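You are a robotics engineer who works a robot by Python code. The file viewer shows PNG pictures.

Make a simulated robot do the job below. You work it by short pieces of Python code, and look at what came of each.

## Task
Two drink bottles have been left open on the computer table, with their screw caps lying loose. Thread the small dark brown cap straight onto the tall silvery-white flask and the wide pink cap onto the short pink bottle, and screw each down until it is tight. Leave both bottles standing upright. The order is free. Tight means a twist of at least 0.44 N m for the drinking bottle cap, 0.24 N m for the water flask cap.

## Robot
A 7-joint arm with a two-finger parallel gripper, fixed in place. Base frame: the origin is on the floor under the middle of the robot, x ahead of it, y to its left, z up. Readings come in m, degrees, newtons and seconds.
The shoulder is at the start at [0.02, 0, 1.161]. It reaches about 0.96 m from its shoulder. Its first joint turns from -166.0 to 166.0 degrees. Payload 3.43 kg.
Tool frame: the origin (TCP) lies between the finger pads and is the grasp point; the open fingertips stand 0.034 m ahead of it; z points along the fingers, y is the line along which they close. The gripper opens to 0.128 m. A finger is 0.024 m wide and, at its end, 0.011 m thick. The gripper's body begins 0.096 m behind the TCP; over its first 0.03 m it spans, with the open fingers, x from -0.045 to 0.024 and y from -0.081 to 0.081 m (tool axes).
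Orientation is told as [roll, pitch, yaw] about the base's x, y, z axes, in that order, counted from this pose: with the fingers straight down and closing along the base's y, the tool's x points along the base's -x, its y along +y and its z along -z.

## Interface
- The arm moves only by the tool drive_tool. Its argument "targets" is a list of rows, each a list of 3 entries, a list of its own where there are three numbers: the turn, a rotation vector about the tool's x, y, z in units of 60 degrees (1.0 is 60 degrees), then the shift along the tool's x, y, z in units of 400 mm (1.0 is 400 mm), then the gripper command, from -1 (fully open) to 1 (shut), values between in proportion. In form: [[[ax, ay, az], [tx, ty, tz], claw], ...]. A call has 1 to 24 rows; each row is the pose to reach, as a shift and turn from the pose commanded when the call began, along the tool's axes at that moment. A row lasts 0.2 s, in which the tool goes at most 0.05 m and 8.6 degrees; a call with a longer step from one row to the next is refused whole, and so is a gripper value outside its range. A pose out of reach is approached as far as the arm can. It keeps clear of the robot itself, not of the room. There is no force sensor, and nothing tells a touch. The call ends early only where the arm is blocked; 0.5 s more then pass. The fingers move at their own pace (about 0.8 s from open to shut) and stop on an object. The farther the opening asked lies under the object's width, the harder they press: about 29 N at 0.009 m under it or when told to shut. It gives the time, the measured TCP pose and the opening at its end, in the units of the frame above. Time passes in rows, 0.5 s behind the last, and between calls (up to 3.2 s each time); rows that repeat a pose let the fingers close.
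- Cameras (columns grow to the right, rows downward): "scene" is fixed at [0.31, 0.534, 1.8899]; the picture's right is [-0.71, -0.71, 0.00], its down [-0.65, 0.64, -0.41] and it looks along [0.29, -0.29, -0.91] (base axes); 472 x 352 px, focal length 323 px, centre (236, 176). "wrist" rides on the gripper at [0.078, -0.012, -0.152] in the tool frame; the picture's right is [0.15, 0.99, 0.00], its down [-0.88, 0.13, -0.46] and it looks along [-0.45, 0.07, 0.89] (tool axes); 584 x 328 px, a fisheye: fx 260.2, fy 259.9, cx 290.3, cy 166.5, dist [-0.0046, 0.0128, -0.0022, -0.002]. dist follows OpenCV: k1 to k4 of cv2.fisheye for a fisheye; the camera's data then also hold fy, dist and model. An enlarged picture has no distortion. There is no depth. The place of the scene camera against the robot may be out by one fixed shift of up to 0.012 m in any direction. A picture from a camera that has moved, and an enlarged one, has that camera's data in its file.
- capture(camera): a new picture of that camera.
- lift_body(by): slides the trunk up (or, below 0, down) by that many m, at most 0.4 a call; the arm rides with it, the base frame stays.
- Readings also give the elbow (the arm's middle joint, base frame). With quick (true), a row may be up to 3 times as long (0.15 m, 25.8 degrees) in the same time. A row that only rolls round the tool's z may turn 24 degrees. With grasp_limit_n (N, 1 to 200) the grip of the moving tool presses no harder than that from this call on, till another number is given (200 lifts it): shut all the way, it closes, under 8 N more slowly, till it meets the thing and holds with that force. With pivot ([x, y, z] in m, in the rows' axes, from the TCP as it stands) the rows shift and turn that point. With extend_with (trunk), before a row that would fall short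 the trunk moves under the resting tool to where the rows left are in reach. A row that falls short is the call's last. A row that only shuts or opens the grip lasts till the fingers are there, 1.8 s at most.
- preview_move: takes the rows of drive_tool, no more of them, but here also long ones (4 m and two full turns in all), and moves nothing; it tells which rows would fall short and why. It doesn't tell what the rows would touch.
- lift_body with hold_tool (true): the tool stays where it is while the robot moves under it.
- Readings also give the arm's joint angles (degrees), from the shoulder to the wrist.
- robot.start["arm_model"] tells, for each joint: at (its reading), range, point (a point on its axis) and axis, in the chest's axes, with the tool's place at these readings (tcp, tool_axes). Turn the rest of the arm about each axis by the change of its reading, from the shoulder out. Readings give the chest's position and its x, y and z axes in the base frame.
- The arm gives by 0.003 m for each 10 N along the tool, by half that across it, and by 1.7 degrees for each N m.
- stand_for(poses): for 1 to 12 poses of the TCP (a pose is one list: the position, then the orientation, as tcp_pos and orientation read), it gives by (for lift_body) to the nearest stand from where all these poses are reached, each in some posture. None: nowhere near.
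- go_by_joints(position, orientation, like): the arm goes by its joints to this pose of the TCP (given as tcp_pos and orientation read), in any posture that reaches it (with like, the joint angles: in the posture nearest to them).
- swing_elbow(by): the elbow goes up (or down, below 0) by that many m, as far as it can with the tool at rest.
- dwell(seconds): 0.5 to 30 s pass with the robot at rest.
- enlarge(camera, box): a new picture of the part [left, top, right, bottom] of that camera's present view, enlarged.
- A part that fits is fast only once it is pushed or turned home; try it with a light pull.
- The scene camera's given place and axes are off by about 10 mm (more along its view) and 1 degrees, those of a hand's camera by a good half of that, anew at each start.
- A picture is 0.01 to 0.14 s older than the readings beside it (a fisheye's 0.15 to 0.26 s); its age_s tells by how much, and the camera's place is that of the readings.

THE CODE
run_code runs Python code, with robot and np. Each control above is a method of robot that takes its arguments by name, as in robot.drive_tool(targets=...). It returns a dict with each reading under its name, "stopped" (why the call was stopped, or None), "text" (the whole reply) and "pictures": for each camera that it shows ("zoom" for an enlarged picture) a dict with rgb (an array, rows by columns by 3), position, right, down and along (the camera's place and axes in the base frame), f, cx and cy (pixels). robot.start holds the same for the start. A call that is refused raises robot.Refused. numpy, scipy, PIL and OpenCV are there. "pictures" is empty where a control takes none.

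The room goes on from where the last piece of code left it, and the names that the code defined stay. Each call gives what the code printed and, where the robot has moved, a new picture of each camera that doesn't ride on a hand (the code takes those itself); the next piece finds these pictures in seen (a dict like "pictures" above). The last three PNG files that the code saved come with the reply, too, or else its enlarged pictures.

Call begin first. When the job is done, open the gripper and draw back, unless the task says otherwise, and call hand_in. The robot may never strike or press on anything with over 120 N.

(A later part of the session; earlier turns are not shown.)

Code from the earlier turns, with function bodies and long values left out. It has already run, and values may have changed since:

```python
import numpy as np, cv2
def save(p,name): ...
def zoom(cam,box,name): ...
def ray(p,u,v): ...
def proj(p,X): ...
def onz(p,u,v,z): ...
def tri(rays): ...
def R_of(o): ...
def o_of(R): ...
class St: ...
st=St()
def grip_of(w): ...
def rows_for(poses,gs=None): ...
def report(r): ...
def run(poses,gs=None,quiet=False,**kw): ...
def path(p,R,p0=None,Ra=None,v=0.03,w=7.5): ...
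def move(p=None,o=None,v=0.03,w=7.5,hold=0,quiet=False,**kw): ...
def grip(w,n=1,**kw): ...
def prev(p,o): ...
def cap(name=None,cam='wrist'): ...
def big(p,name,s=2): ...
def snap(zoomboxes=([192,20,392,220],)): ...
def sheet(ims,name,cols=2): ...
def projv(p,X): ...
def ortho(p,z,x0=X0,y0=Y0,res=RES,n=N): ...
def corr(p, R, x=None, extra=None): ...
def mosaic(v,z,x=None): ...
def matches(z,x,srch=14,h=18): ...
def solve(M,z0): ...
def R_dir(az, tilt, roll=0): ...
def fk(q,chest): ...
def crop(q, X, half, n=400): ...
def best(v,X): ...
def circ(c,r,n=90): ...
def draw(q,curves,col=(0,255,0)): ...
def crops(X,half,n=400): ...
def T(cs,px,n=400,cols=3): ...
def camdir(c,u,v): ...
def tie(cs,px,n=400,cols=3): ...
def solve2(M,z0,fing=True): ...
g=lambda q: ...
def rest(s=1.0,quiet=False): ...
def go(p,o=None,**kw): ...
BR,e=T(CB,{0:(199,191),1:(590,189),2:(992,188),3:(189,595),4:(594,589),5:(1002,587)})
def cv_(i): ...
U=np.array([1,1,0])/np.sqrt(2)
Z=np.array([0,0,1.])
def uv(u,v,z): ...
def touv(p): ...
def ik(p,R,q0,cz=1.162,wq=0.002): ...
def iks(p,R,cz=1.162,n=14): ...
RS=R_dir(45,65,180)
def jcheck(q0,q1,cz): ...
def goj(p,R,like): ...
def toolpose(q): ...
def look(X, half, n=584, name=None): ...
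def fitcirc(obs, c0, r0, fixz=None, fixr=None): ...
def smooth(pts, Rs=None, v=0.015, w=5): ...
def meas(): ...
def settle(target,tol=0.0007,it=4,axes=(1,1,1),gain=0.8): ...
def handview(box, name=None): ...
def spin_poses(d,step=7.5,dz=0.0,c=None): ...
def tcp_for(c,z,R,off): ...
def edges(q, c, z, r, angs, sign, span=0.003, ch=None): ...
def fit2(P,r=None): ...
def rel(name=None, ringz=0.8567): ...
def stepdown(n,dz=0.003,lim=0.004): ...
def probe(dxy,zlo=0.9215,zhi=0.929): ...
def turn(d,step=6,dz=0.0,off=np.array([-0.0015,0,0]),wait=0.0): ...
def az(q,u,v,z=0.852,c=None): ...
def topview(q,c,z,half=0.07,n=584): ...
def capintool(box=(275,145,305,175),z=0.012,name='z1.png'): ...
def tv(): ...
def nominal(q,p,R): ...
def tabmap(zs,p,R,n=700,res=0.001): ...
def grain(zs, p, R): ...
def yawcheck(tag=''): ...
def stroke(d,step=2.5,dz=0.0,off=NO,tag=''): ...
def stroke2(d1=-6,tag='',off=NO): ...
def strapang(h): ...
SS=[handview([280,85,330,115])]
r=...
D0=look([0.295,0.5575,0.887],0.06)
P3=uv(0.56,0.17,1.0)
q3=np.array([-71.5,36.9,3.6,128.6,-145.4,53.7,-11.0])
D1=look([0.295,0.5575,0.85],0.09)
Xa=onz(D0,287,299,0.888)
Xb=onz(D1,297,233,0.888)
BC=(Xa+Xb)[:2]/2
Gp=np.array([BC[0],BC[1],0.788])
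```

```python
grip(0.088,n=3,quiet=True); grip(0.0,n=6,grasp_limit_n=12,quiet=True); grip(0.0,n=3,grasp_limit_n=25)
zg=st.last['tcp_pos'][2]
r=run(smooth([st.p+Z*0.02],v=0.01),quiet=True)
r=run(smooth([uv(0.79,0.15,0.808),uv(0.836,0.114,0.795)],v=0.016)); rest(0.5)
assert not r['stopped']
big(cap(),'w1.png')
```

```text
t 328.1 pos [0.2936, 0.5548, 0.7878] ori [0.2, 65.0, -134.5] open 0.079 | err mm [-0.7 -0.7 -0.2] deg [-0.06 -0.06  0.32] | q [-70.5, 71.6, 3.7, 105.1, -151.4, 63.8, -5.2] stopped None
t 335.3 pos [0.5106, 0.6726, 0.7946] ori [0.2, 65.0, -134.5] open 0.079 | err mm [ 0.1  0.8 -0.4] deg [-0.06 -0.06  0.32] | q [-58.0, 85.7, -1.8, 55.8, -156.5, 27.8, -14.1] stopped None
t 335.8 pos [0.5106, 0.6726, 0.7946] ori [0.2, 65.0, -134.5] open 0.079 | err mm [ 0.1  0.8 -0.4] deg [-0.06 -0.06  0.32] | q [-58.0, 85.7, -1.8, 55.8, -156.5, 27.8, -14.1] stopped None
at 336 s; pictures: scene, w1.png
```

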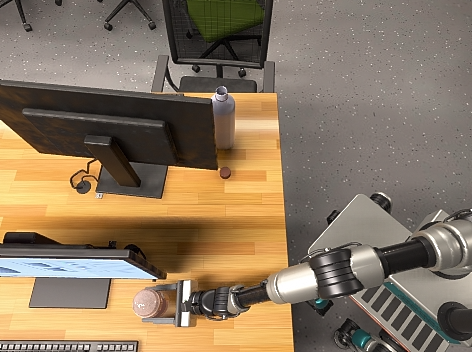

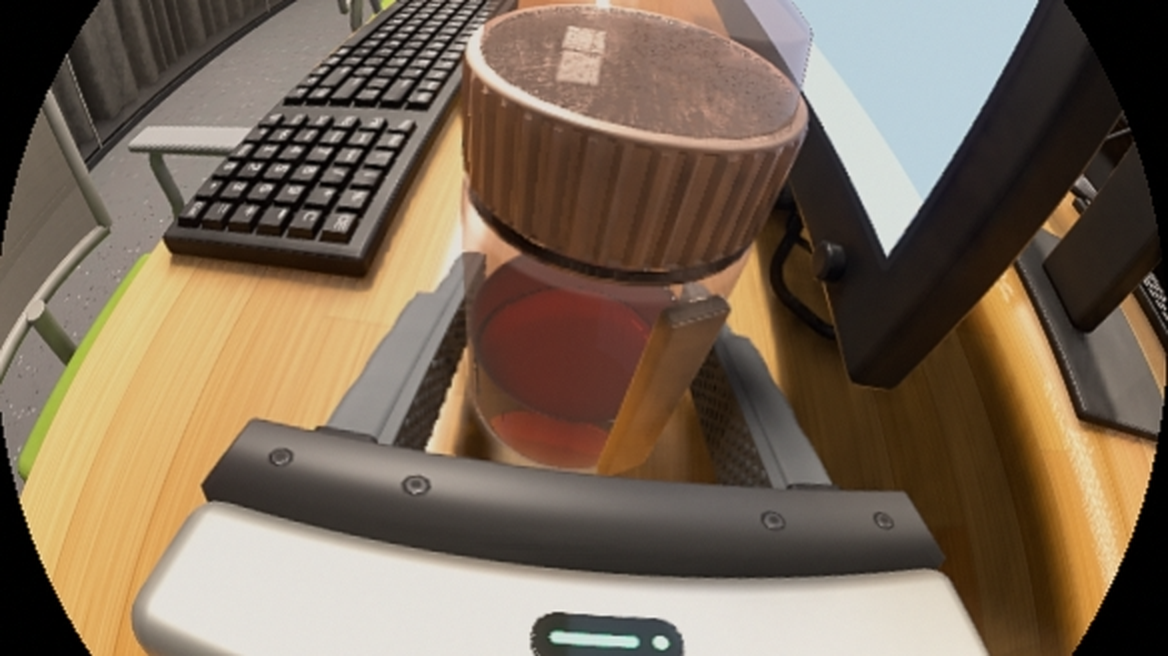

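```python
go(uv(0.836,0.114,0.7862),v=0.003)
grip(0.085,n=2,quiet=True); grip(0.106,n=3,quiet=True); rest(0.5)
a=RS[:,2]
run(smooth([st.p-a*0.13],v=0.02),quiet=True); rest()
big(cap(),'w1.png')
FK0=np.array([0.7957,0.0912,1.058]); print(touv(FK0),touv(BR))
print('flask side grasp'); iks([FK0[0],FK0[1],0.95],R_dir(0,70,0),n=6)
print('flask place'); iks([0.62,0.17,0.95],R_dir(0,70,0),n=6)
print('cap'); iks([BR[0],BR[1],0.775],R_dir(45,35,0),n=6)
print('cap'); iks([BR[0],BR[1],0.775],R_dir(30,30,0),n=6)
```

```text
t 337.8 pos [0.5112, 0.6724, 0.7879] ori [0.2, 65.2, -134.6] open 0.079 | err mm [0.7 0.6 1.7] deg [ 0.08 -0.2   0.22] | q [-58.0, 87.0, -1.8, 54.2, -156.3, 27.6, -14.3] stopped None
t 340.1 pos [0.5114, 0.6726, 0.7852] ori [0.2, 65.2, -134.6] open 0.1059 | err mm [ 0.9  0.8 -1. ] deg [ 0.08 -0.2   0.22] | q [-58.0, 87.4, -1.8, 53.9, -156.3, 27.7, -14.3] stopped None
t 343.7 pos [0.4275, 0.588, 0.8423] ori [0.2, 65.2, -134.6] open 0.1059 | err mm [ 0.3 -0.4  1.2] deg [ 0.08 -0.2   0.22] | q [-59.0, 67.3, 1.2, 93.9, -161.6, 47.4, -7.7] stopped None
[ 0.6271 -0.4982  1.058 ] [ 0.6194 -0.3496  0.7743]
flask side grasp
[-45.  78. -55.  88.  -2. -33.  60.] elbow [0.29 0.23 1.22]
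flask place
[ -18.   49.    7.  119. -153.   62.  169.] elbow [0.3  0.1  1.37]
[   3.   55.   32.  119. -156.   70.  151.] elbow [0.33 0.   1.34]
[-78.  81. -63. 119.   8. -38.  70.] elbow [0.13 0.34 1.2 ]
[-36.  50. -12. 119.  27. -56.   3.] elbow [0.27 0.17 1.37]
cap
[   6.   72.   24.   78. -157.   -7.  109.] elbow [ 0.37 -0.02  1.24]
[ -14.   70.   -7.   78.   87.   25. -112.] elbow [0.36 0.08 1.25]
[  -3.   70.    9.   78. -111.  -15.   74.] elbow [0.37 0.02 1.25]
[-17.  70. -13.  78. -88. -28.  68.] elbow [0.36 0.1  1.25]
[ 10.  75.  31.  78. 161.  -7. 146.] elbow [ 0.37 -0.05  1.23]
[  -7.   69.    3.   78.   77.   18. -110.] elbow [0.37 0.04 1.25]
cap
[  -8.   68.    7.   78. -148.   -6.  128.] elbow [0.36 0.05 1.26]
[   3.   71.   25.   78.  116.  -10. -149.] elbow [ 0.37 -0.    1.25]
[  6.  73.  31.  78. -74.  14.  37.] elbow [ 0.37 -0.02  1.24]
[  5.  72.  27.  78. -68.  12.  34.] elbow [ 0.37 -0.01  1.24]
[-18.  68.  -7.  78.  74.  14. -84.] elbow [0.35 0.1  1.26]
at 344 s; pictures: scene, w1.png
```

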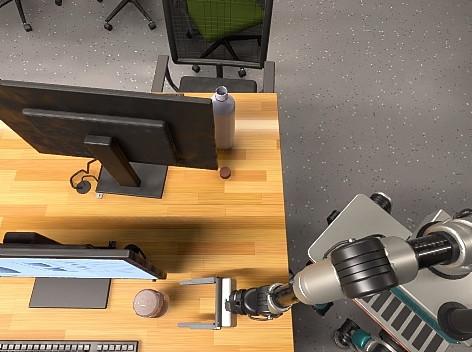

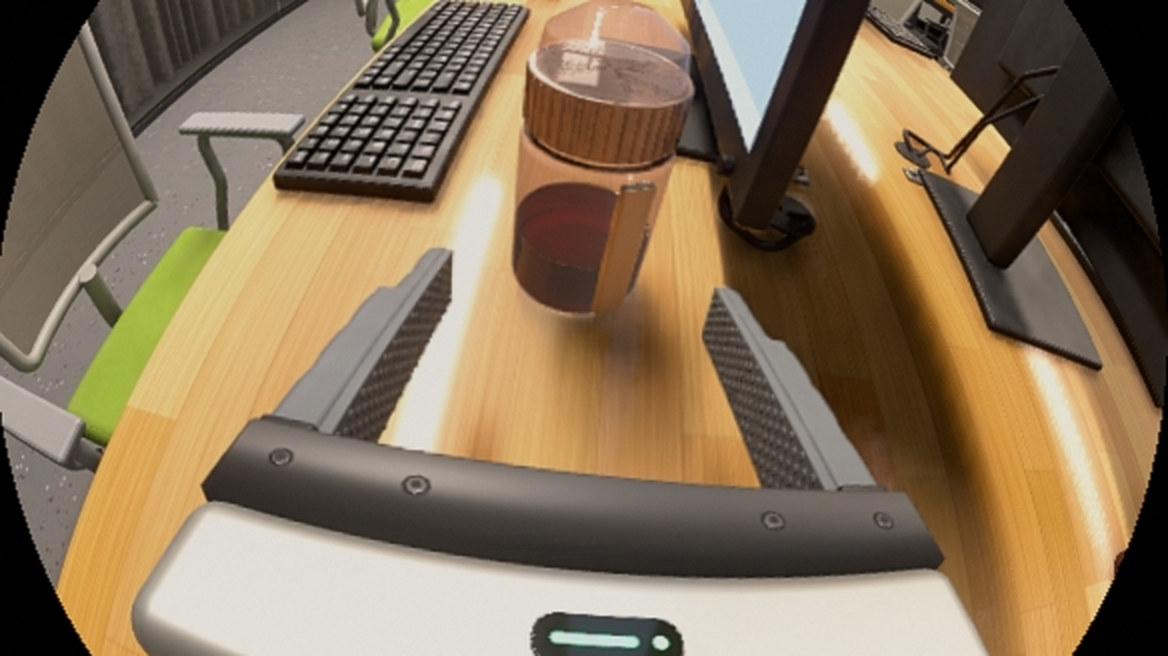

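```python
run(smooth([uv(0.60,0.10,0.98)],v=0.03),quiet=True); rest(0.5)
for cz in (1.16,1.02):
    for nm,p_,R_ in [('cap',[0.672,0.178,0.788],R_dir(45,32,0)),('cap put',uv(0.55,-0.15,0.788),R_dir(45,32,0)),('flask',[0.796,0.091,0.98],R_dir(14,45,0)),('flask put',[0.65,0.055,0.98],R_dir(14,45,0)),('top',[0.65,0.055,1.09],R_dir(14,0,0))]:
        q,e=ik(np.array(p_),R_,np.array([-10,40,0,90,0,40,0.]),cz); print(cz,nm,q.round(),round(e,3))
P4=uv(0.52,-0.10,1.05); R4=R_dir(30,10,0)
q4,e=ik(P4,R4,np.array([-30,25,0,100,0,45,0.])); print(q4.round(),e)
jcheck(st.last['joint angles'],q4,1.161)
```

```text
t 346.9 pos [0.3517, 0.4946, 0.9796] ori [0.2, 65.1, -134.6] open 0.1059 | err mm [-1.9 -0.4 -0.4] deg [ 0.01 -0.13  0.22] | q [-61.0, 39.3, 2.0, 126.8, -159.3, 52.5, -6.8] stopped None
1.16 cap [ 10.  70.  29.  81. -18.   9. -33.] 0.0
1.16 cap put [-17.  56.  10. 113. -13. -18. -11.] 0.0
1.16 flask [  3.  54.  13.  75.  -4.   7. -10.] 0.0
1.16 flask put [ 10.  36.  15. 112. -13. -11.  -2.] 0.0
1.16 top [-5. 46.  0. 57. -0. 77. -9.] 0.0
1.02 cap [ 11.  53.  30.  87.  -8.  19. -35.] 0.0
1.02 cap put [-11.  36.  19. 118. -12.  -3. -10.] 0.0
1.02 flask [  0.  43.   9.  71.   4.  23. -14.] 0.0
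1.02 flask put [ 12.  21.  16. 107.  24.   9. -35.] 0.0
1.02 top [ -5.  51.   0.  24.  -0. 105.  -9.] 0.0
[-36.  22.   0. 105.  -2.  43.   7.] 1.913226650875491e-06
tip [0.63   0.1013 0.9665] cam [0.5029 0.1011 1.1352] wrist [0.3712 0.1005 1.0858] elb [0.2597 0.0576 1.4168]
tip [ 0.6368 -0.0316  0.9945] cam [0.5114 0.0026 1.1609] wrist [0.4019 0.0773 1.1136] elb [0.2517 0.0365 1.4291]
tip [ 0.5975 -0.1314  1.0036] cam [ 0.4828 -0.0771  1.1724] wrist [0.4285 0.0497 1.1446] elb [0.2414 0.0168 1.4408]
tip [ 0.5416 -0.1809  0.9967] cam [ 0.4371 -0.1215  1.1704] wrist [0.4501 0.0184 1.1788] elb [ 2.2900e-01 -1.0000e-03  1.4518e+00]
tip [ 0.4999 -0.1803  0.9854] cam [ 0.3979 -0.1268  1.1624] wrist [ 0.4659 -0.0158  1.2157] elb [ 0.2147 -0.0168  1.4621]
tip [ 0.4931 -0.1457  0.9864] cam [ 0.3832 -0.1027  1.1615] wrist [ 0.4753 -0.0519  1.2549] elb [ 0.1989 -0.0305  1.4716]
tip [ 0.5257 -0.1015  1.0155] cam [ 0.3994 -0.0677  1.1813] wrist [ 0.4779 -0.0887  1.2962] elb [ 0.1818 -0.0417  1.4804]
at 347 s; pictures: scene
```

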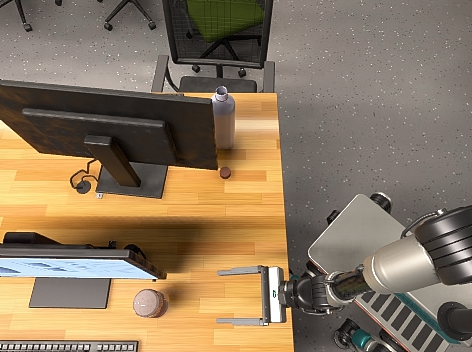

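```python
goj(P4,R4,q4); rest(0.5)
def lift(by):
    r=robot.lift_body(by=by,hold_tool=True); st.last=r; report(r); print(r['chest position'])
    return r
lift(-0.18)
RC=R_dir(45,28,0); aC=RC[:,2]
tipc=np.array([BR[0],BR[1],0.7595])+U*0.004; GC=tipc-aC*0.034
print(GC,touv(GC))
grip(0.075,n=3,quiet=True)
prev(GC-aC*0.12,RC)
```

```text
t 351.1 pos [0.4391, 0.2979, 1.0508] ori [-0.3, -9.9, 30.2] open 0.1059 | err mm [0.7 0.9 0.8] deg [-0.31 -0.06  0.15] | q [-33.4, 22.3, 3.2, 105.0, -3.5, 42.8, 8.4] stopped None
t 351.6 pos [0.4391, 0.2977, 1.0506] ori [-0.3, -9.9, 30.2] open 0.1059 | err mm [0.7 0.7 0.6] deg [-0.31 -0.06  0.15] | q [-33.4, 22.3, 3.2, 105.0, -3.5, 42.9, 8.4] stopped None
t 354.9 pos [0.4391, 0.2974, 1.0512] ori [-0.3, -9.9, 30.2] open 0.1059 | err mm [0.7 0.4 1.2] deg [-0.31 -0.06  0.15] | q [-34.8, 13.5, 1.4, 86.6, -1.6, 70.0, 6.3] stopped None
[-0.001, -0.0005, 0.983]
[0.67667144 0.1823226  0.78952022] [ 0.6074 -0.3496  0.7895]
every row is in reach
at 356 s; pictures: scene
```

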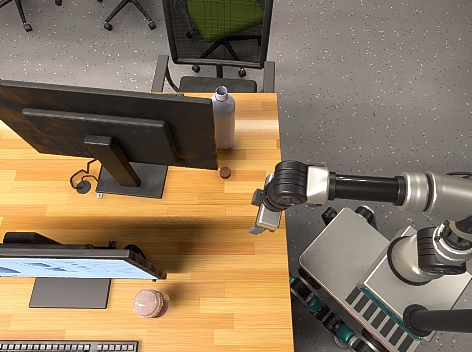

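```python
RC=R_dir(35,28,0); aC=RC[:,2]; hC=np.array([np.cos(np.radians(35)),np.sin(np.radians(35)),0])
tipc=np.array([BR[0],BR[1],0.7595])+hC*0.004; GC=tipc-aC*0.034
go(GC-aC*0.12,RC)
F1=look([BR[0],BR[1],0.77],0.05,name='z1.png'); big(F1['full'],'w1.png')
print(onz(F1,292,292,0.7743))
```

```text
t 360.0 pos [0.6273, 0.1519, 0.8967] ori [0.1, -28.0, 35.0] open 0.0751 | err mm [-1.9  0.3  1.2] deg [0.07 0.05 0.05] | q [-5.5, 29.0, 5.1, 94.2, 17.3, 32.7, -38.1] stopped None
[0.68196643 0.18831144 0.7743    ]
at 360 s; pictures: scene, z1.png, w1.png
```

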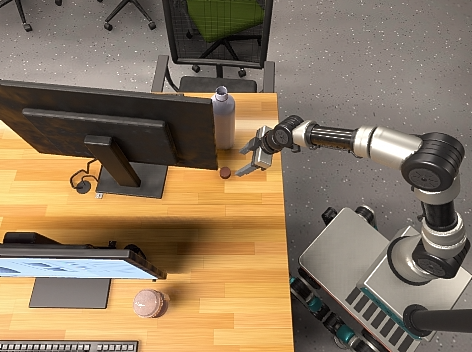

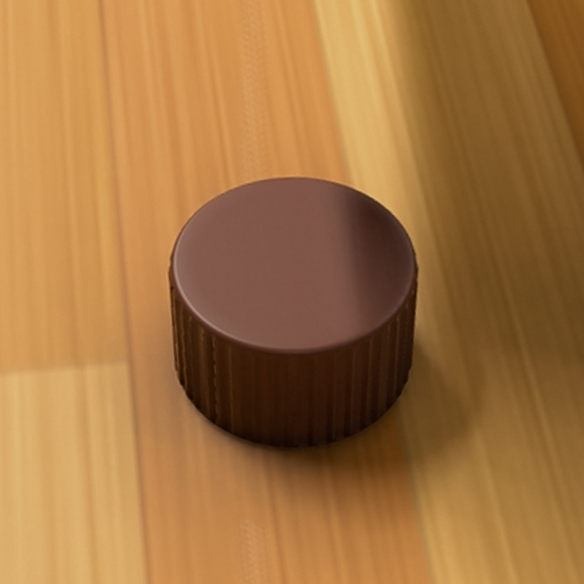

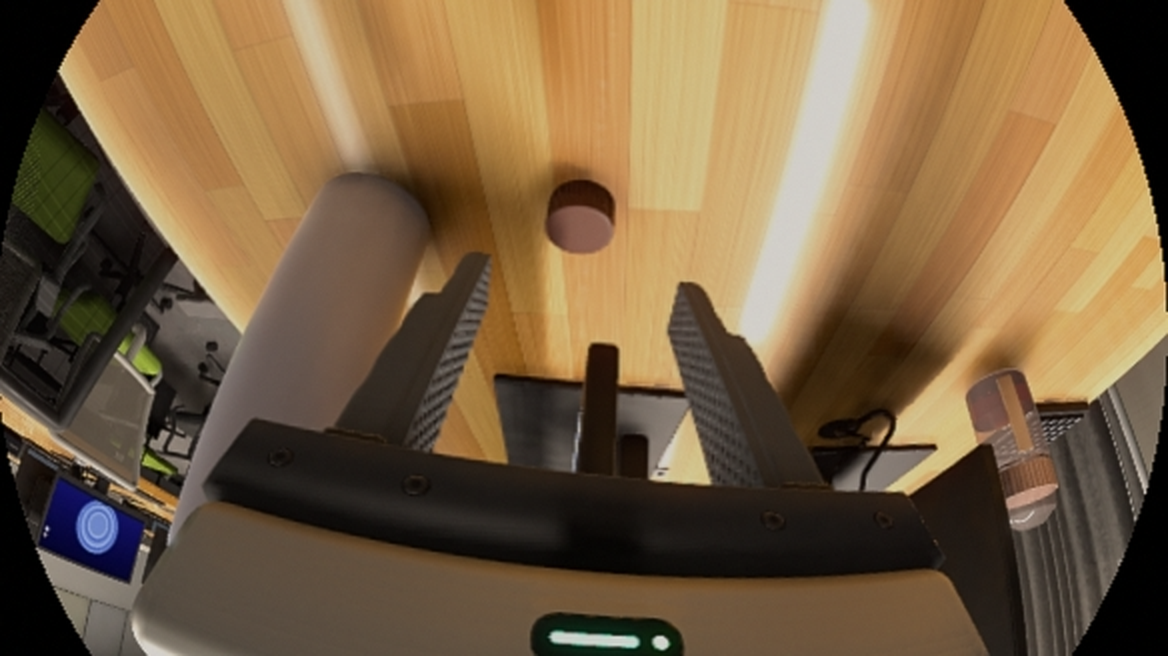

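```python
print('cap',onz(F1,294,264,0.7743))
X,e=tri([ray(F1['full'],301.5,172),ray(cv_(1),246,47),ray(cv_(3),350,82),ray(cv_(4),250,137)]); print('mon corner',touv(X),e)
assert touv(X)[0]>0.632
go(GC-aC*0.03,v=0.015); go(GC,v=0.006); settle(GC,it=2,tol=0.001)
F2=look([BR[0],BR[1],0.77],0.05,name='z1.png')
grip(0.05,n=2,quiet=True); grip(0.0,n=6,grasp_limit_n=10,quiet=True); grip(0.0,n=3,grasp_limit_n=20)
zg=st.last['tcp_pos'][2]
HB0=handview([240,95,340,195])
run(smooth([GC-aC*0.04],v=0.015),quiet=True); rest(0.5)
HB1=handview([240,95,340,195]); sheet([HB0['rgb'],HB1['rgb']],'s1.png')
```

```text
cap [0.68732274 0.19206039 0.7743    ]
mon corner [ 0.6427 -0.3315  0.8427] [0.0016, 0.0012, 0.0022, 0.0006]
t 362.9 pos [0.6639, 0.1771, 0.8169] ori [0.1, -28.0, 35.0] open 0.0751 | err mm [0.1 1.3 0.9] deg [0.07 0.05 0.05] | q [-7.4, 41.2, 5.5, 87.8, 16.9, 26.5, -37.6] stopped None
t 365.3 pos [0.6755, 0.1828, 0.7899] ori [0.1, -28.0, 35.0] open 0.0751 | err mm [ 0.2 -1.1  0.4] deg [0.07 0.05 0.05] | q [-8.0, 45.4, 5.6, 84.9, 16.7, 25.0, -37.5] stopped None
settled: off target mm [ 0.9  0.2 -0.8] cmd-target [-0.1  0.9 -0.3] ori [0.1, -28.0, 35.0]
t 370.2 pos [0.6762, 0.1841, 0.7887] ori [0.1, -28.0, 35.0] open 0.0408 | err mm [ 1.  -0.7 -0.5] deg [0.07 0.05 0.05] | q [-8.0, 45.5, 5.6, 84.9, 16.7, 24.9, -37.5] stopped None
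t 372.4 pos [0.6597, 0.1727, 0.8261] ori [0.1, -28.0, 35.0] open 0.0408 | err mm [-0.2 -0.4  1.3] deg [0.07 0.05 0.05] | q [-6.9, 39.7, 5.9, 88.9, 16.6, 27.0, -37.5] stopped None
at 372 s; pictures: scene, z1.png, s1.png
```

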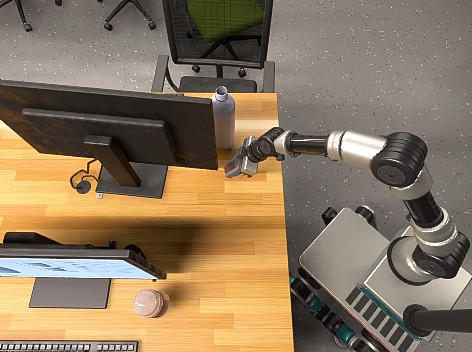

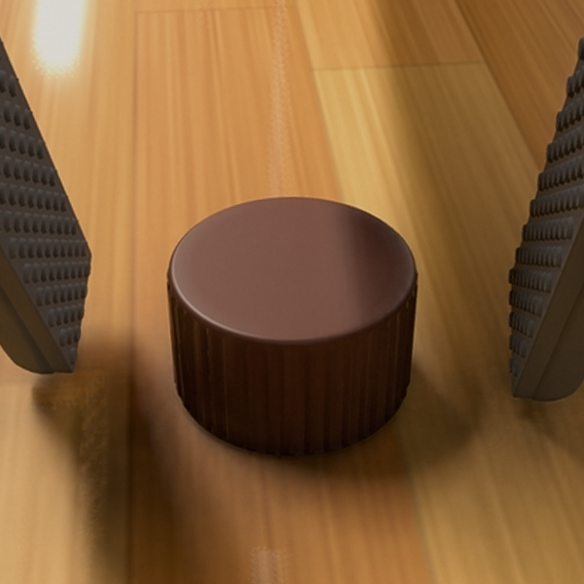

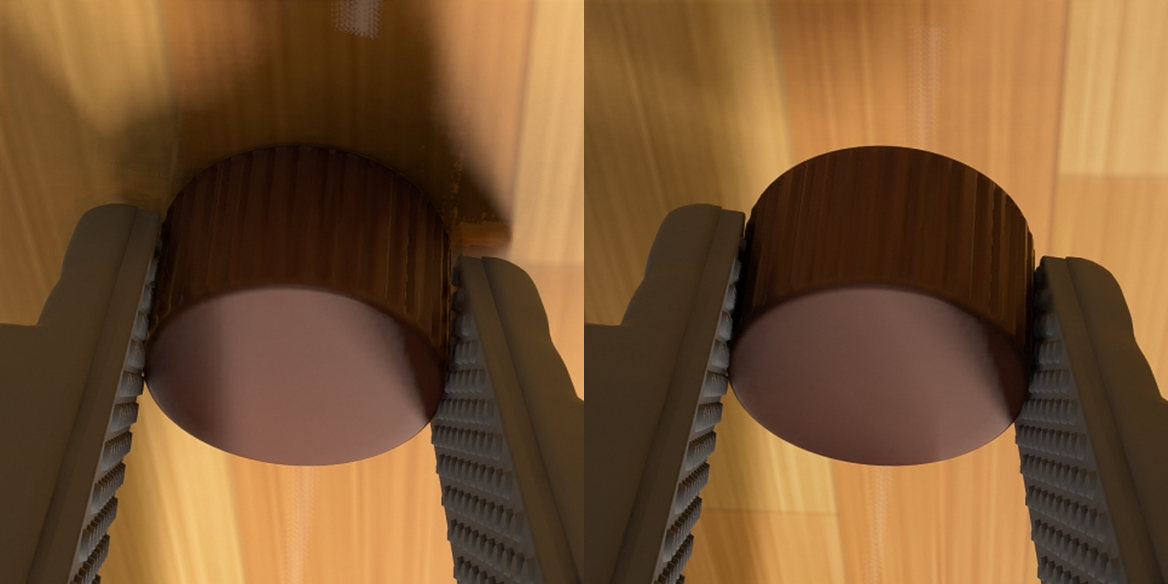

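```python
BR2=uv(0.59,-0.14,0); dlt=GC-np.array([BR[0],BR[1],0]); G2=BR2+dlt; G2[2]=zg
r=run(smooth([uv(0.56,-0.33,0.83),G2+Z*0.03],v=0.025),quiet=True); rest(0.5)
go(G2-Z*0.0012,v=0.005)
grip(0.046,n=2,quiet=True); grip(0.075,n=3,quiet=True); rest(0.5)
run(smooth([st.p-aC*0.05+Z*0.06],v=0.02),quiet=True); rest()
F3=look([BR2[0],BR2[1],0.77],0.05,name='z1.png')
# look at the flask from the side
RF=R_dir(14,45,0); aF=RF[:,2]
grip(0.128,n=3,quiet=True)
prev([0.60,0.06,1.08],RF)
```

```text
t 376.3 pos [0.505, 0.3115, 0.8187] ori [0.1, -28.0, 35.0] open 0.0408 | err mm [-1.4  0.2  0. ] deg [0.07 0.05 0.05] | q [-35.4, 28.6, -4.1, 110.5, 14.1, 13.5, -15.5] stopped None
t 379.1 pos [0.5052, 0.3117, 0.7888] ori [0.1, -28.0, 35.0] open 0.0408 | err mm [-1.2  0.4  1.3] deg [0.07 0.05 0.05] | q [-33.6, 32.0, -1.9, 111.1, 14.6, 9.3, -16.5] stopped None
t 381.5 pos [0.5076, 0.3109, 0.7884] ori [0.1, -28.0, 35.0] open 0.0751 | err mm [ 1.2 -0.4  0.9] deg [0.07 0.05 0.05] | q [-33.6, 32.0, -1.9, 111.1, 14.6, 9.3, -16.5] stopped None
t 384.9 pos [0.4879, 0.2985, 0.8908] ori [0.1, -28.0, 35.0] open 0.0751 | err mm [ 0.7  0.6 -0.8] deg [0.07 0.05 0.05] | q [-40.6, 18.6, -10.2, 111.9, 12.7, 22.4, -13.8] stopped None
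every row is in reach
at 386 s; pictures: scene, z1.png
```

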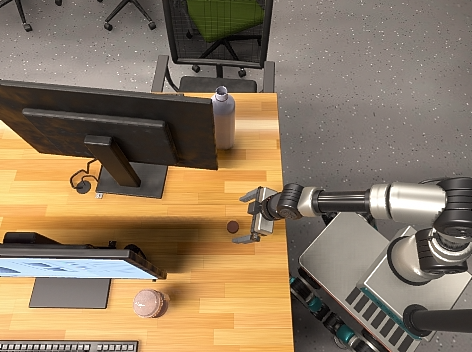

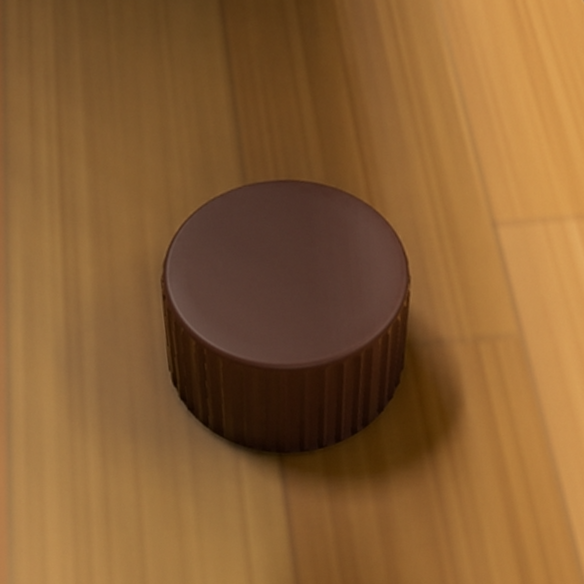

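```python
BR2=onz(F3,287,273,0.7743); print(BR2)
RF=R_dir(18,45,0); aF=RF[:,2]
run(smooth([[0.52,0.17,1.08],[0.63,0.03,1.15]],[R_dir(25,36,0),RF],v=0.03,w=6),quiet=True); rest()
L0=look([FK0[0],FK0[1],1.02],0.07,name='z1.png'); big(L0['full'],'w1.png')
go([0.70,0.06,1.15],R_dir(18,25,0))
L1=look([FK0[0],FK0[1],1.02],0.07,name='z2.png')
```

```text
[0.51618565 0.31927715 0.7743    ]
t 392.1 pos [0.6293, 0.0306, 1.1505] ori [-0.1, -44.8, 18.3] open 0.1283 | err mm [-0.7  0.6  0.5] deg [-0.13  0.17  0.23] | q [-17.7, 9.5, -24.1, 87.5, 28.6, 44.5, -36.4] stopped None
t 394.6 pos [0.6987, 0.0615, 1.1513] ori [-0.1, -24.9, 18.0] open 0.1283 | err mm [-1.3  1.5  1.3] deg [-0.12  0.07 -0.04] | q [-11.8, 40.6, -27.3, 33.0, 27.2, 85.3, -20.3] stopped None
at 395 s; pictures: scene, z1.png, w1.png, z2.png
```

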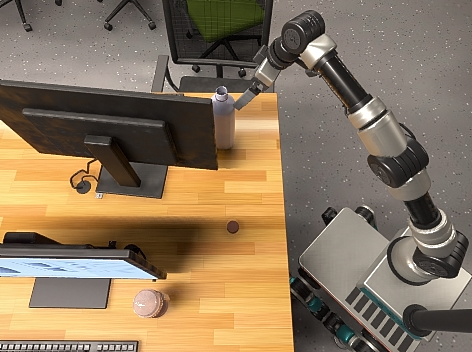

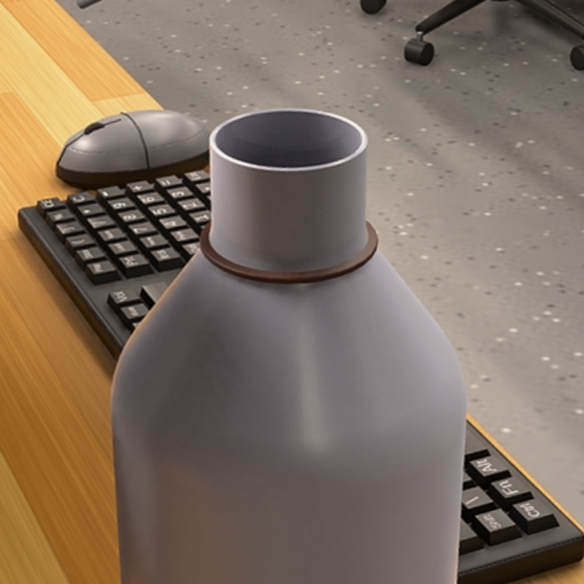

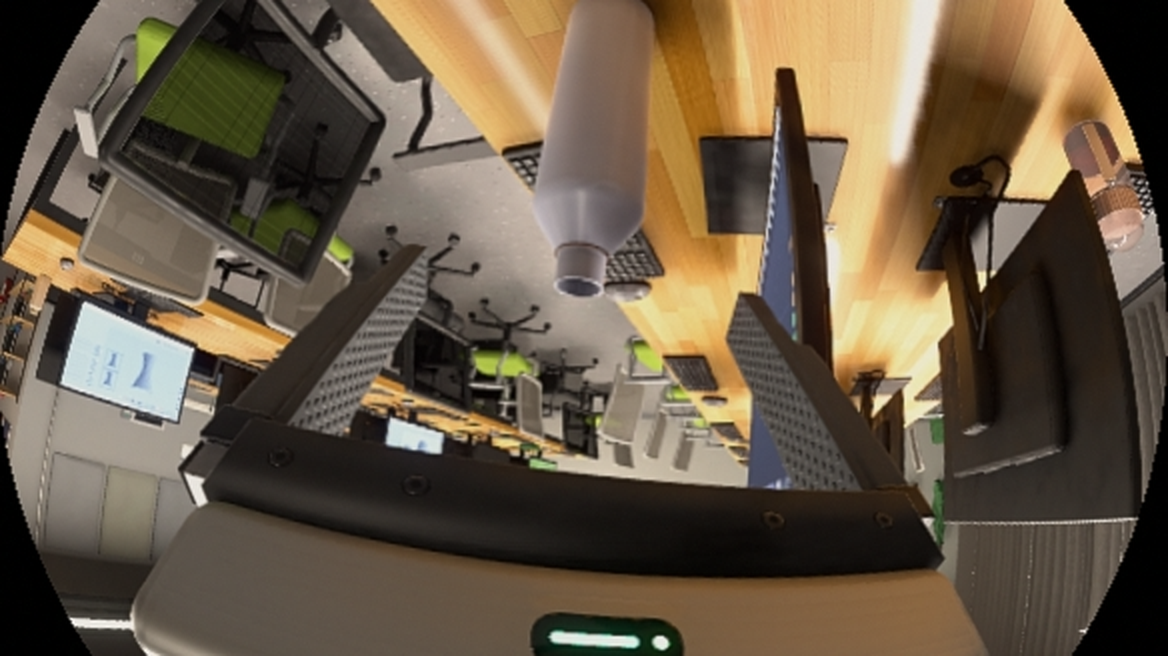

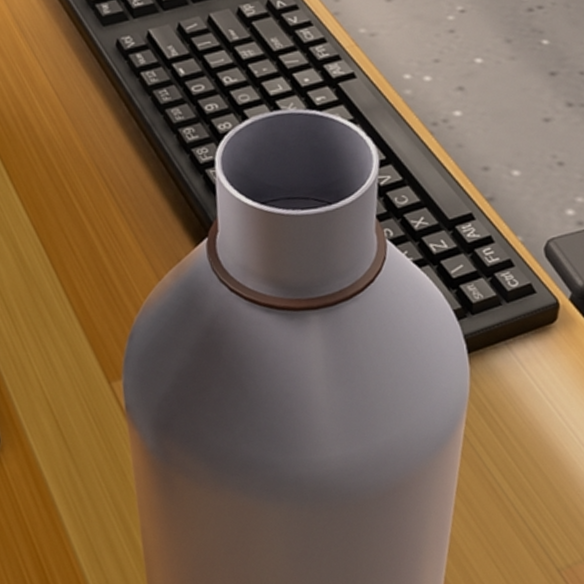

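```python
FN=fitcirc([(L0,289,108),(L0,289,171),(L0,209,140),(L0,368,139),(L1,297,110),(L1,297,214),(L1,215,162),(L1,379,162)],FK0,0.0185)
FR_=fitcirc([(L0,200,240),(L0,378,240),(L0,289,279),(L1,206,247),(L1,386,247),(L1,297,307)],[FN[0],FN[1],1.032],0.021)
FK0=FN[:3].copy(); hF=np.array([np.cos(np.radians(18)),np.sin(np.radians(18)),0])
GF=np.array([FN[0],FN[1],0.972])-hF*0.004
run(smooth([GF-hF*0.11+Z*0.06],[RF],v=0.025),quiet=True); rest()
big(cap(),'w1.png')
prev(GF,RF)
```

```text
circle [0.7982 0.092  1.0588 0.0182] res mm [ 0.1  0.1  1.  -0.9 -0.1 -0.2 -1.   1. ]
circle [0.7986 0.0922 1.0331 0.0211] res mm [ 0.8 -0.8  0.1 -0.8  0.8 -0.1]
t 398.0 pos [0.6896, 0.0577, 1.0311] ori [-0.3, -45.1, 18.3] open 0.1283 | err mm [-0.2  0.9 -0.9] deg [-0.17 -0.16  0.09] | q [-13.7, 21.8, -17.6, 90.7, 40.7, 30.2, -47.1] stopped None
every row is in reach
at 398 s; pictures: scene, w1.png
```

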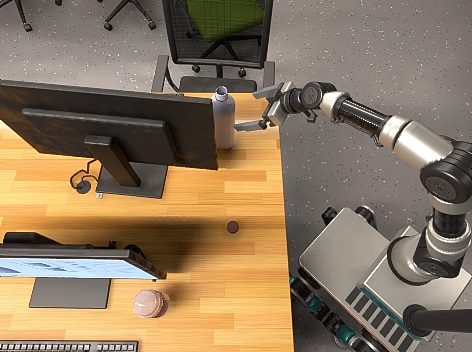

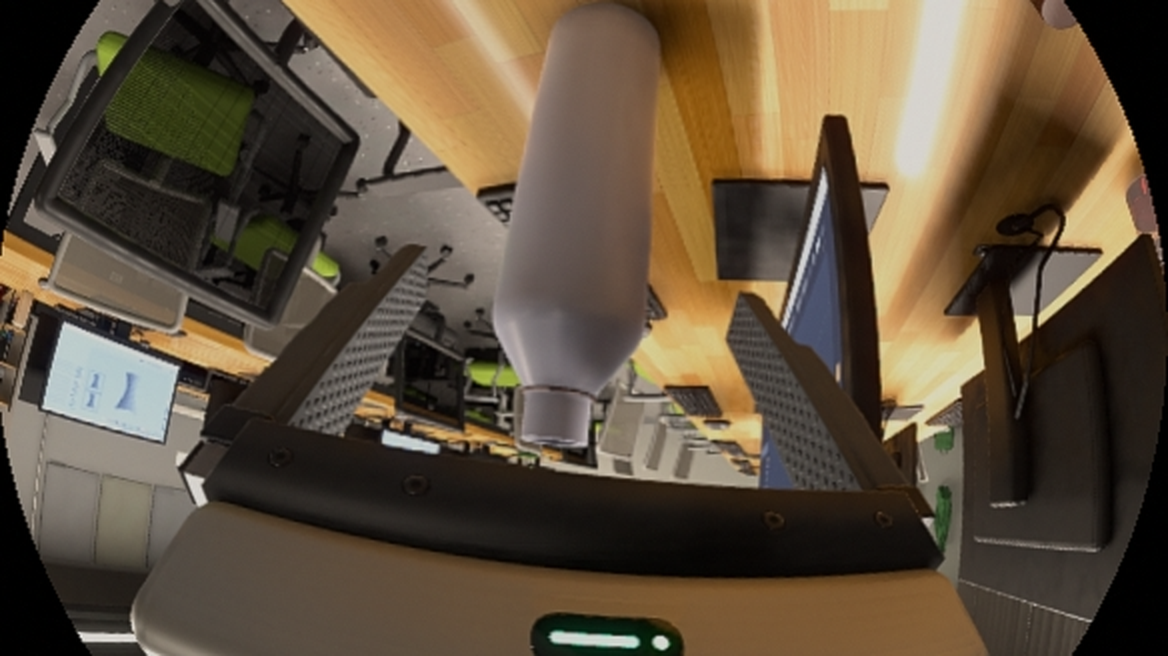

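```python
run(smooth([GF],v=0.018),quiet=True); rest(); settle(GF,it=2,tol=0.001)
big(cap(),'w1.png')
grip(0.096,n=3,quiet=True); grip(0.0,n=7,grasp_limit_n=8); grip(0.0,n=3,grasp_limit_n=200)
zgF=st.last['tcp_pos'][2]; oF=st.last['orientation']
HF0=handview([190,0,390,200])
run(smooth([st.p+Z*0.015],v=0.005),quiet=True); rest()
HF1=handview([190,0,390,200]); sheet([HF0['rgb'],HF1['rgb']],'s1.png')
```

```text
t 401.8 pos [0.7962, 0.09, 0.9729] ori [-0.2, -45.3, 18.2] open 0.1283 | err mm [ 1.8 -0.7  0.9] deg [-0.04 -0.33  0.06] | q [-13.9, 42.5, -18.8, 67.6, 43.3, 32.7, -42.4] stopped None
settled: off target mm [-0.1  1.  -0.8] cmd-target [-0.1  0.9  1. ] ori [-0.2, -45.1, 18.3]
t 408.1 pos [0.7942, 0.0919, 0.9713] ori [-0.2, -45.1, 18.3] open 0.0873 | err mm [-0.1  0.3 -1.7] deg [-0.1  -0.14  0.16] | q [-14.0, 42.3, -18.8, 67.8, 43.2, 32.6, -42.4] stopped None
t 408.8 pos [0.7942, 0.0919, 0.9713] ori [-0.2, -45.1, 18.3] open 0.0872 | err mm [-0.1  0.3 -1.7] deg [-0.1  -0.14  0.16] | q [-14.0, 42.3, -18.8, 67.8, 43.2, 32.6, -42.3] stopped None
t 412.0 pos [0.794, 0.0911, 0.988] ori [-0.3, -45.1, 18.3] open 0.0872 | err mm [-0.3 -0.5  0. ] deg [-0.17 -0.16  0.09] | q [-14.4, 41.5, -19.8, 66.6, 42.0, 34.5, -40.6] stopped None
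at 412 s; pictures: scene, w1.png, s1.png
```

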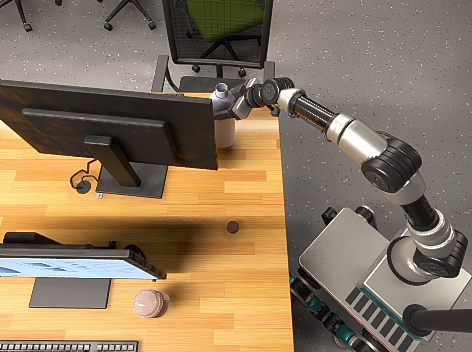

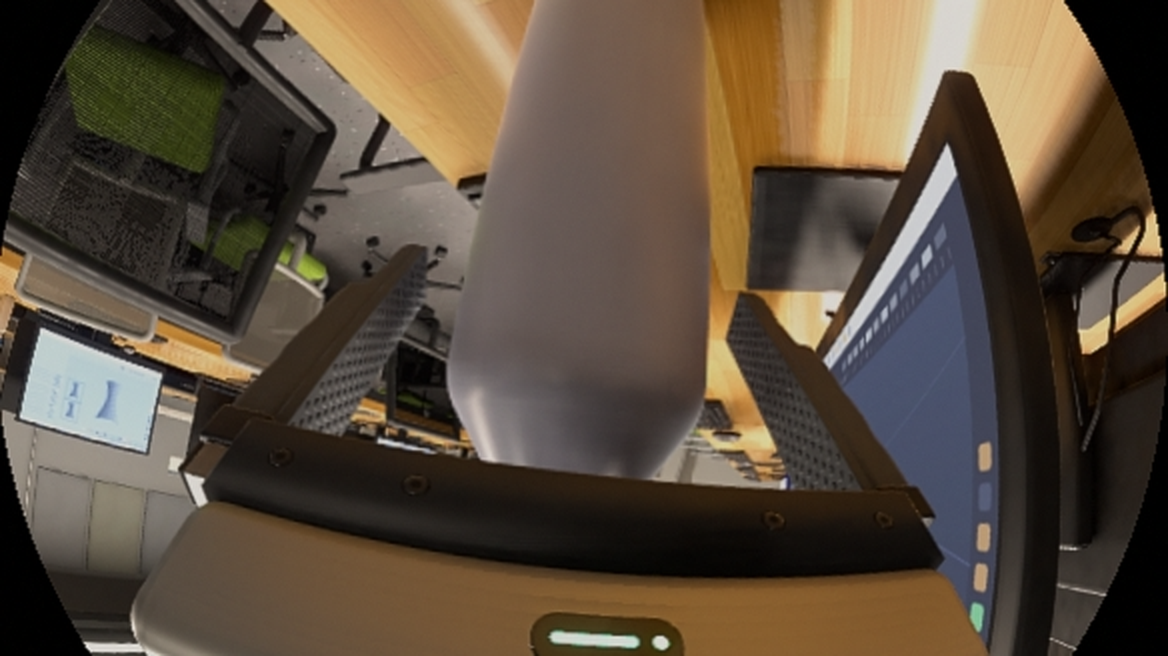

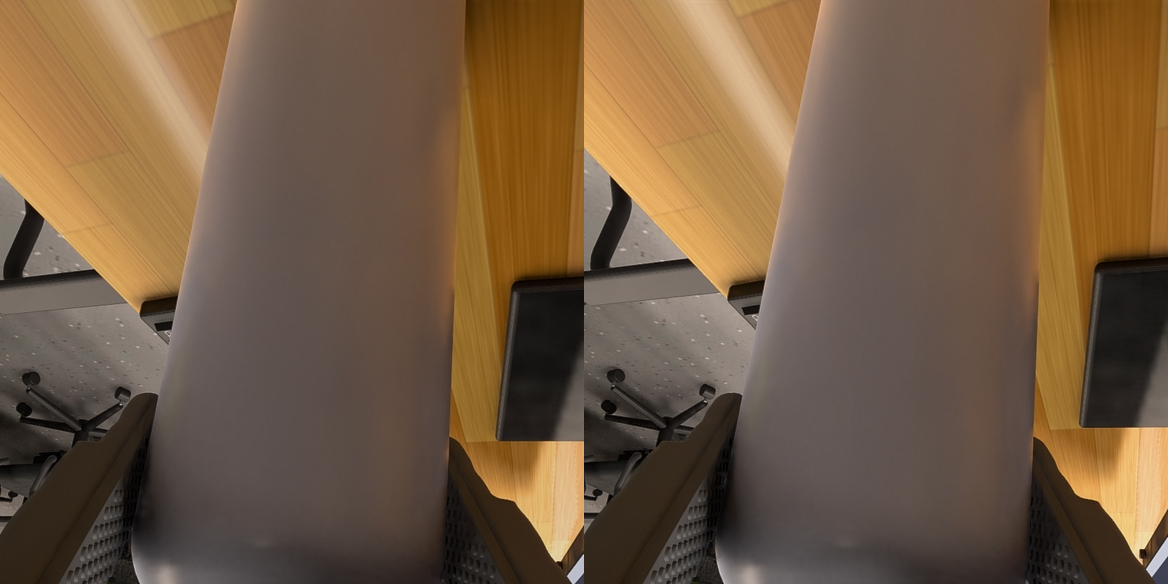

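```python
FK1=np.array([0.658,0.052]); G3=np.array([FK1[0],FK1[1],0])-hF*0.004
prev(G3+Z*0.988,RF)
r=run(smooth([G3+Z*0.988],v=0.012),quiet=True); rest()
assert not r['stopped']
run(smooth([G3+Z*0.975],v=0.005),quiet=True)
stepdown(4,0.002,0.002); rest(0.5)
HF2=handview([190,0,390,200]); sheet([HF0['rgb'],HF2['rgb']],'s1.png')
```

```text
every row is in reach
t 417.3 pos [0.6542, 0.0496, 0.9897] ori [0.2, -45.0, 18.0] open 0.0872 | err mm [ 0.  -1.2  1.7] deg [0.13 0.04 0.14] | q [-9.0, 18.2, -11.7, 102.3, 47.7, 23.3, -57.3] stopped None
cmd z 0.9730  pos [0.6543, 0.0507, 0.9748] err [ 0.1 -0.1  1.8] [0.4, -45.0, 18.0] 0.0872 None
cmd z 0.9710  pos [0.6539, 0.049, 0.9716] err [-0.3 -1.8  0.6] [0.2, -44.8, 18.0] 0.0872 None
cmd z 0.9690  pos [0.6538, 0.0492, 0.9716] err [-0.4 -1.6  2.6] [0.3, -44.8, 18.2] 0.0872 None
t 421.9 pos [0.6534, 0.0493, 0.9716] ori [0.2, -45.0, 18.1] open 0.0872 | err mm [-0.8 -1.5  2.6] deg [0.13 0.04 0.24] | q [-6.9, 19.3, -9.1, 103.8, 51.3, 20.9, -61.6] stopped None
at 422 s; pictures: scene, s1.png
```

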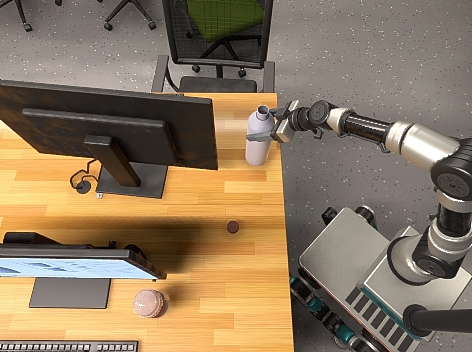

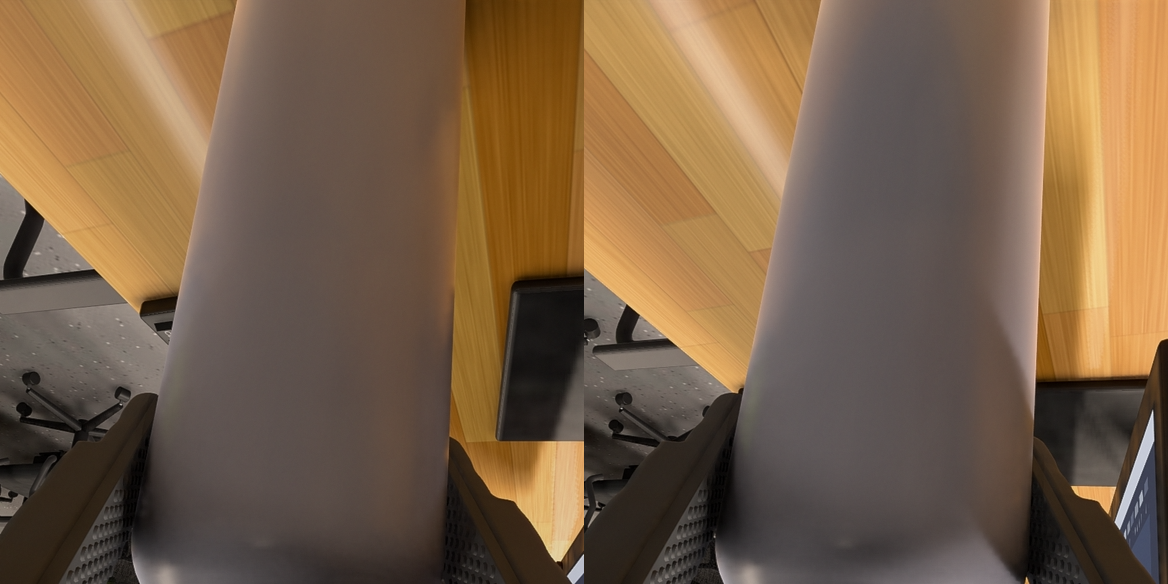

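```python
move(st.p+Z*0.0015,quiet=True)
grip(0.091,n=2,quiet=True); grip(0.128,n=4,quiet=True); rest(0.5)
run(smooth([st.p-aF*0.05,st.p-aF*0.05+Z*0.14-hF*0.01],v=0.02),quiet=True); rest()
FK1=np.array([0.657,0.0505]); M0=look([FK1[0],FK1[1],1.04],0.05,name='z1.png')
lift(0.22)
Rv=R_of([0,0,18]); prev([FK1[0],FK1[1],1.14],Rv)
go([FK1[0],FK1[1],1.14],Rv)
M1=look([FK1[0],FK1[1],1.05],0.04,name='z2.png')
```

```text
t 424.7 pos [0.6548, 0.0507, 0.971] ori [0.1, -45.0, 18.2] open 0.1279 | err mm [ 0.6 -0.1  0.5] deg [0.07 0.02 0.27] | q [-6.7, 19.5, -8.9, 103.7, 51.6, 20.7, -61.9] stopped None
t 429.3 pos [0.6114, 0.036, 1.1459] ori [0.1, -45.0, 18.2] open 0.1279 | err mm [ 0.3 -0.7  0. ] deg [0.07 0.02 0.27] | q [-12.8, 5.9, -16.8, 92.2, 25.4, 41.9, -34.3] stopped None
t 433.1 pos [0.6112, 0.0373, 1.1452] ori [0.1, -45.0, 18.2] open 0.1279 | err mm [ 0.1  0.6 -0.7] deg [0.07 0.02 0.27] | q [-1.2, 17.3, -4.2, 115.4, 75.5, 16.1, -89.3] stopped None
[0.0001, 0.0009, 1.1993]
every row is in reach
t 435.9 pos [0.6551, 0.0506, 1.1407] ori [0.0, -0.1, 18.0] open 0.1279 | err mm [-1.9  0.1  0.7] deg [ 0.03 -0.1   0.  ] | q [-17.6, 49.0, -28.8, 54.3, 21.7, 81.0, -23.8] stopped None
at 436 s; pictures: scene, z1.png, z2.png
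```

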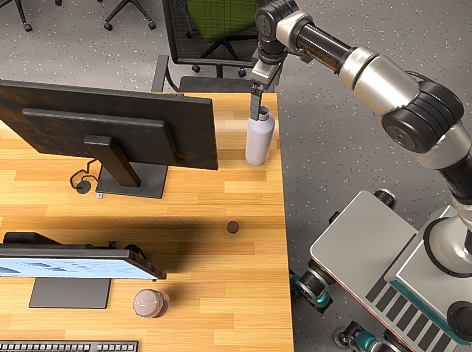

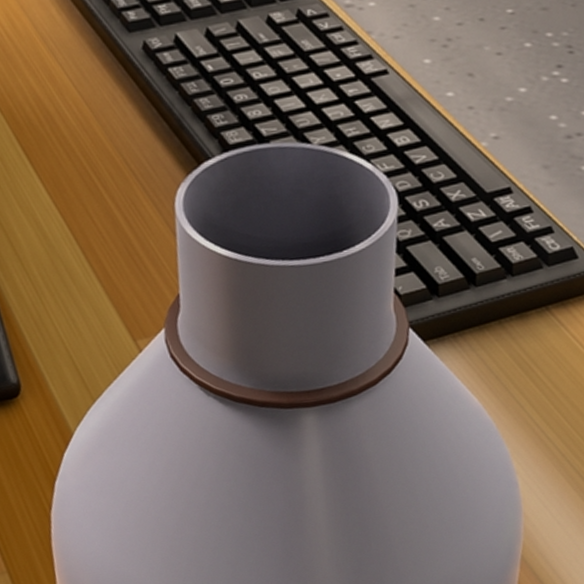

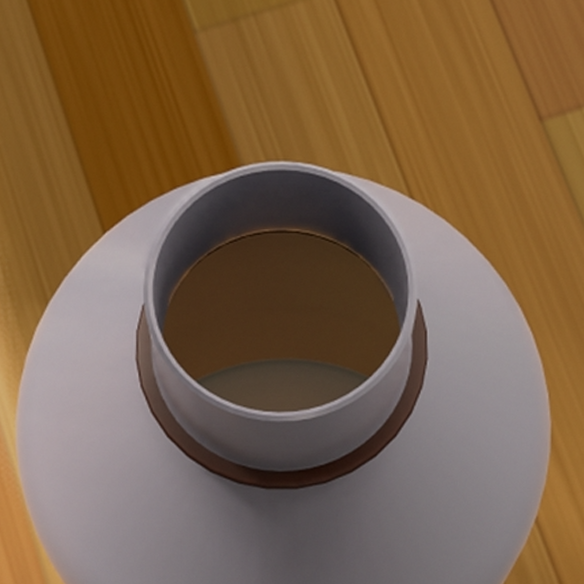

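```python
grip(0.07,n=3,quiet=True)
FN=fitcirc([(M0,287,142),(M0,287,265),(M0,175,203),(M0,398,203),(M1,280,161),(M1,280,420),(M1,144,290),(M1,416,290)],[FK1[0],FK1[1],1.058],0.0185)
P0_=FN
go([FN[0],FN[1],1.112],[0,0,-40])
MM=[]
def mouth(c=None,z=1.0585):
    c=FN if c is None else c
    q=look([c[0],c[1],z],0.035); tpc,Rc_=toolpose(robot.capture(camera='wrist')['pictures']['wrist'])
    E=edges(q,c,z,0.017,np.arange(0,360,6),1,span=0.0035); x,e=fit2(E)
    E=edges(q,x,z,x[2],np.arange(0,360,6),1,span=0.001); x,e=fit2(E)
    t=Rc_.T@(np.array([x[0],x[1],z])-tpc)
    print('mouth',x.round(4),'e',round(e,2),'in tool mm',(t*1000).round(1),'tcp',st.last['tcp_pos'],'tpc',tpc.round(4))
    q['E']=E; q['x']=x; q['tpc']=tpc; q['Rc']=Rc_; return q
MM.append(mouth())
for d in (90,90):
    run(spin_poses(d),quiet=True); rest(); MM.append(mouth())
sheet([draw(q,[circ([q['x'][0],q['x'][1],1.0585],q['x'][2],200)]) for q in MM],'s1.png')
```

```text
circle [0.6536 0.0504 1.0609 0.0179] res mm [ 0.1  0.1 -0.1  0.3  0.  -0.   0.1 -0.3]
t 440.1 pos [0.6536, 0.0491, 1.1127] ori [0.1, 0.0, -39.8] open 0.0695 | err mm [-0.  -1.3  0.7] deg [ 0.08 -0.06  0.2 ] | q [-22.8, 51.9, -39.2, 58.2, 30.5, 78.8, 29.4] stopped None
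mouth [0.6549 0.0514 0.0169] e 0.07 in tool mm [ 0.5  0.6 53.8] tcp [0.6536, 0.0491, 1.1127] tpc [0.6547 0.0506 1.1123]
t 444.1 pos [0.652, 0.0491, 1.1138] ori [0.1, 0.1, 50.0] open 0.0695 | err mm [-1.6 -1.3  1.8] deg [-0.01  0.14 -0.  ] | q [-15.4, 48.6, -22.4, 58.1, 17.2, 76.3, -54.1] stopped None
mouth [0.6529 0.0516 0.0169] e 0.02 in tool mm [-1.2 -0.4 54.9] tcp [0.652, 0.0491, 1.1138] tpc [0.652  0.0507 1.1134]
t 448.0 pos [0.6532, 0.0504, 1.1132] ori [0.0, 0.1, 139.9] open 0.0695 | err mm [-0.4  0.   1.2] deg [-0.06 -0.08 -0.1 ] | q [-6.8, 47.0, -4.6, 58.5, 3.5, 74.6, -137.2] stopped None
mouth [0.652  0.0499 0.0169] e 0.12 in tool mm [-0.7 -1.3 53.7] tcp [0.6532, 0.0504, 1.1132] tpc [0.6515 0.0485 1.1122]
at 448 s; pictures: scene, s1.png
```

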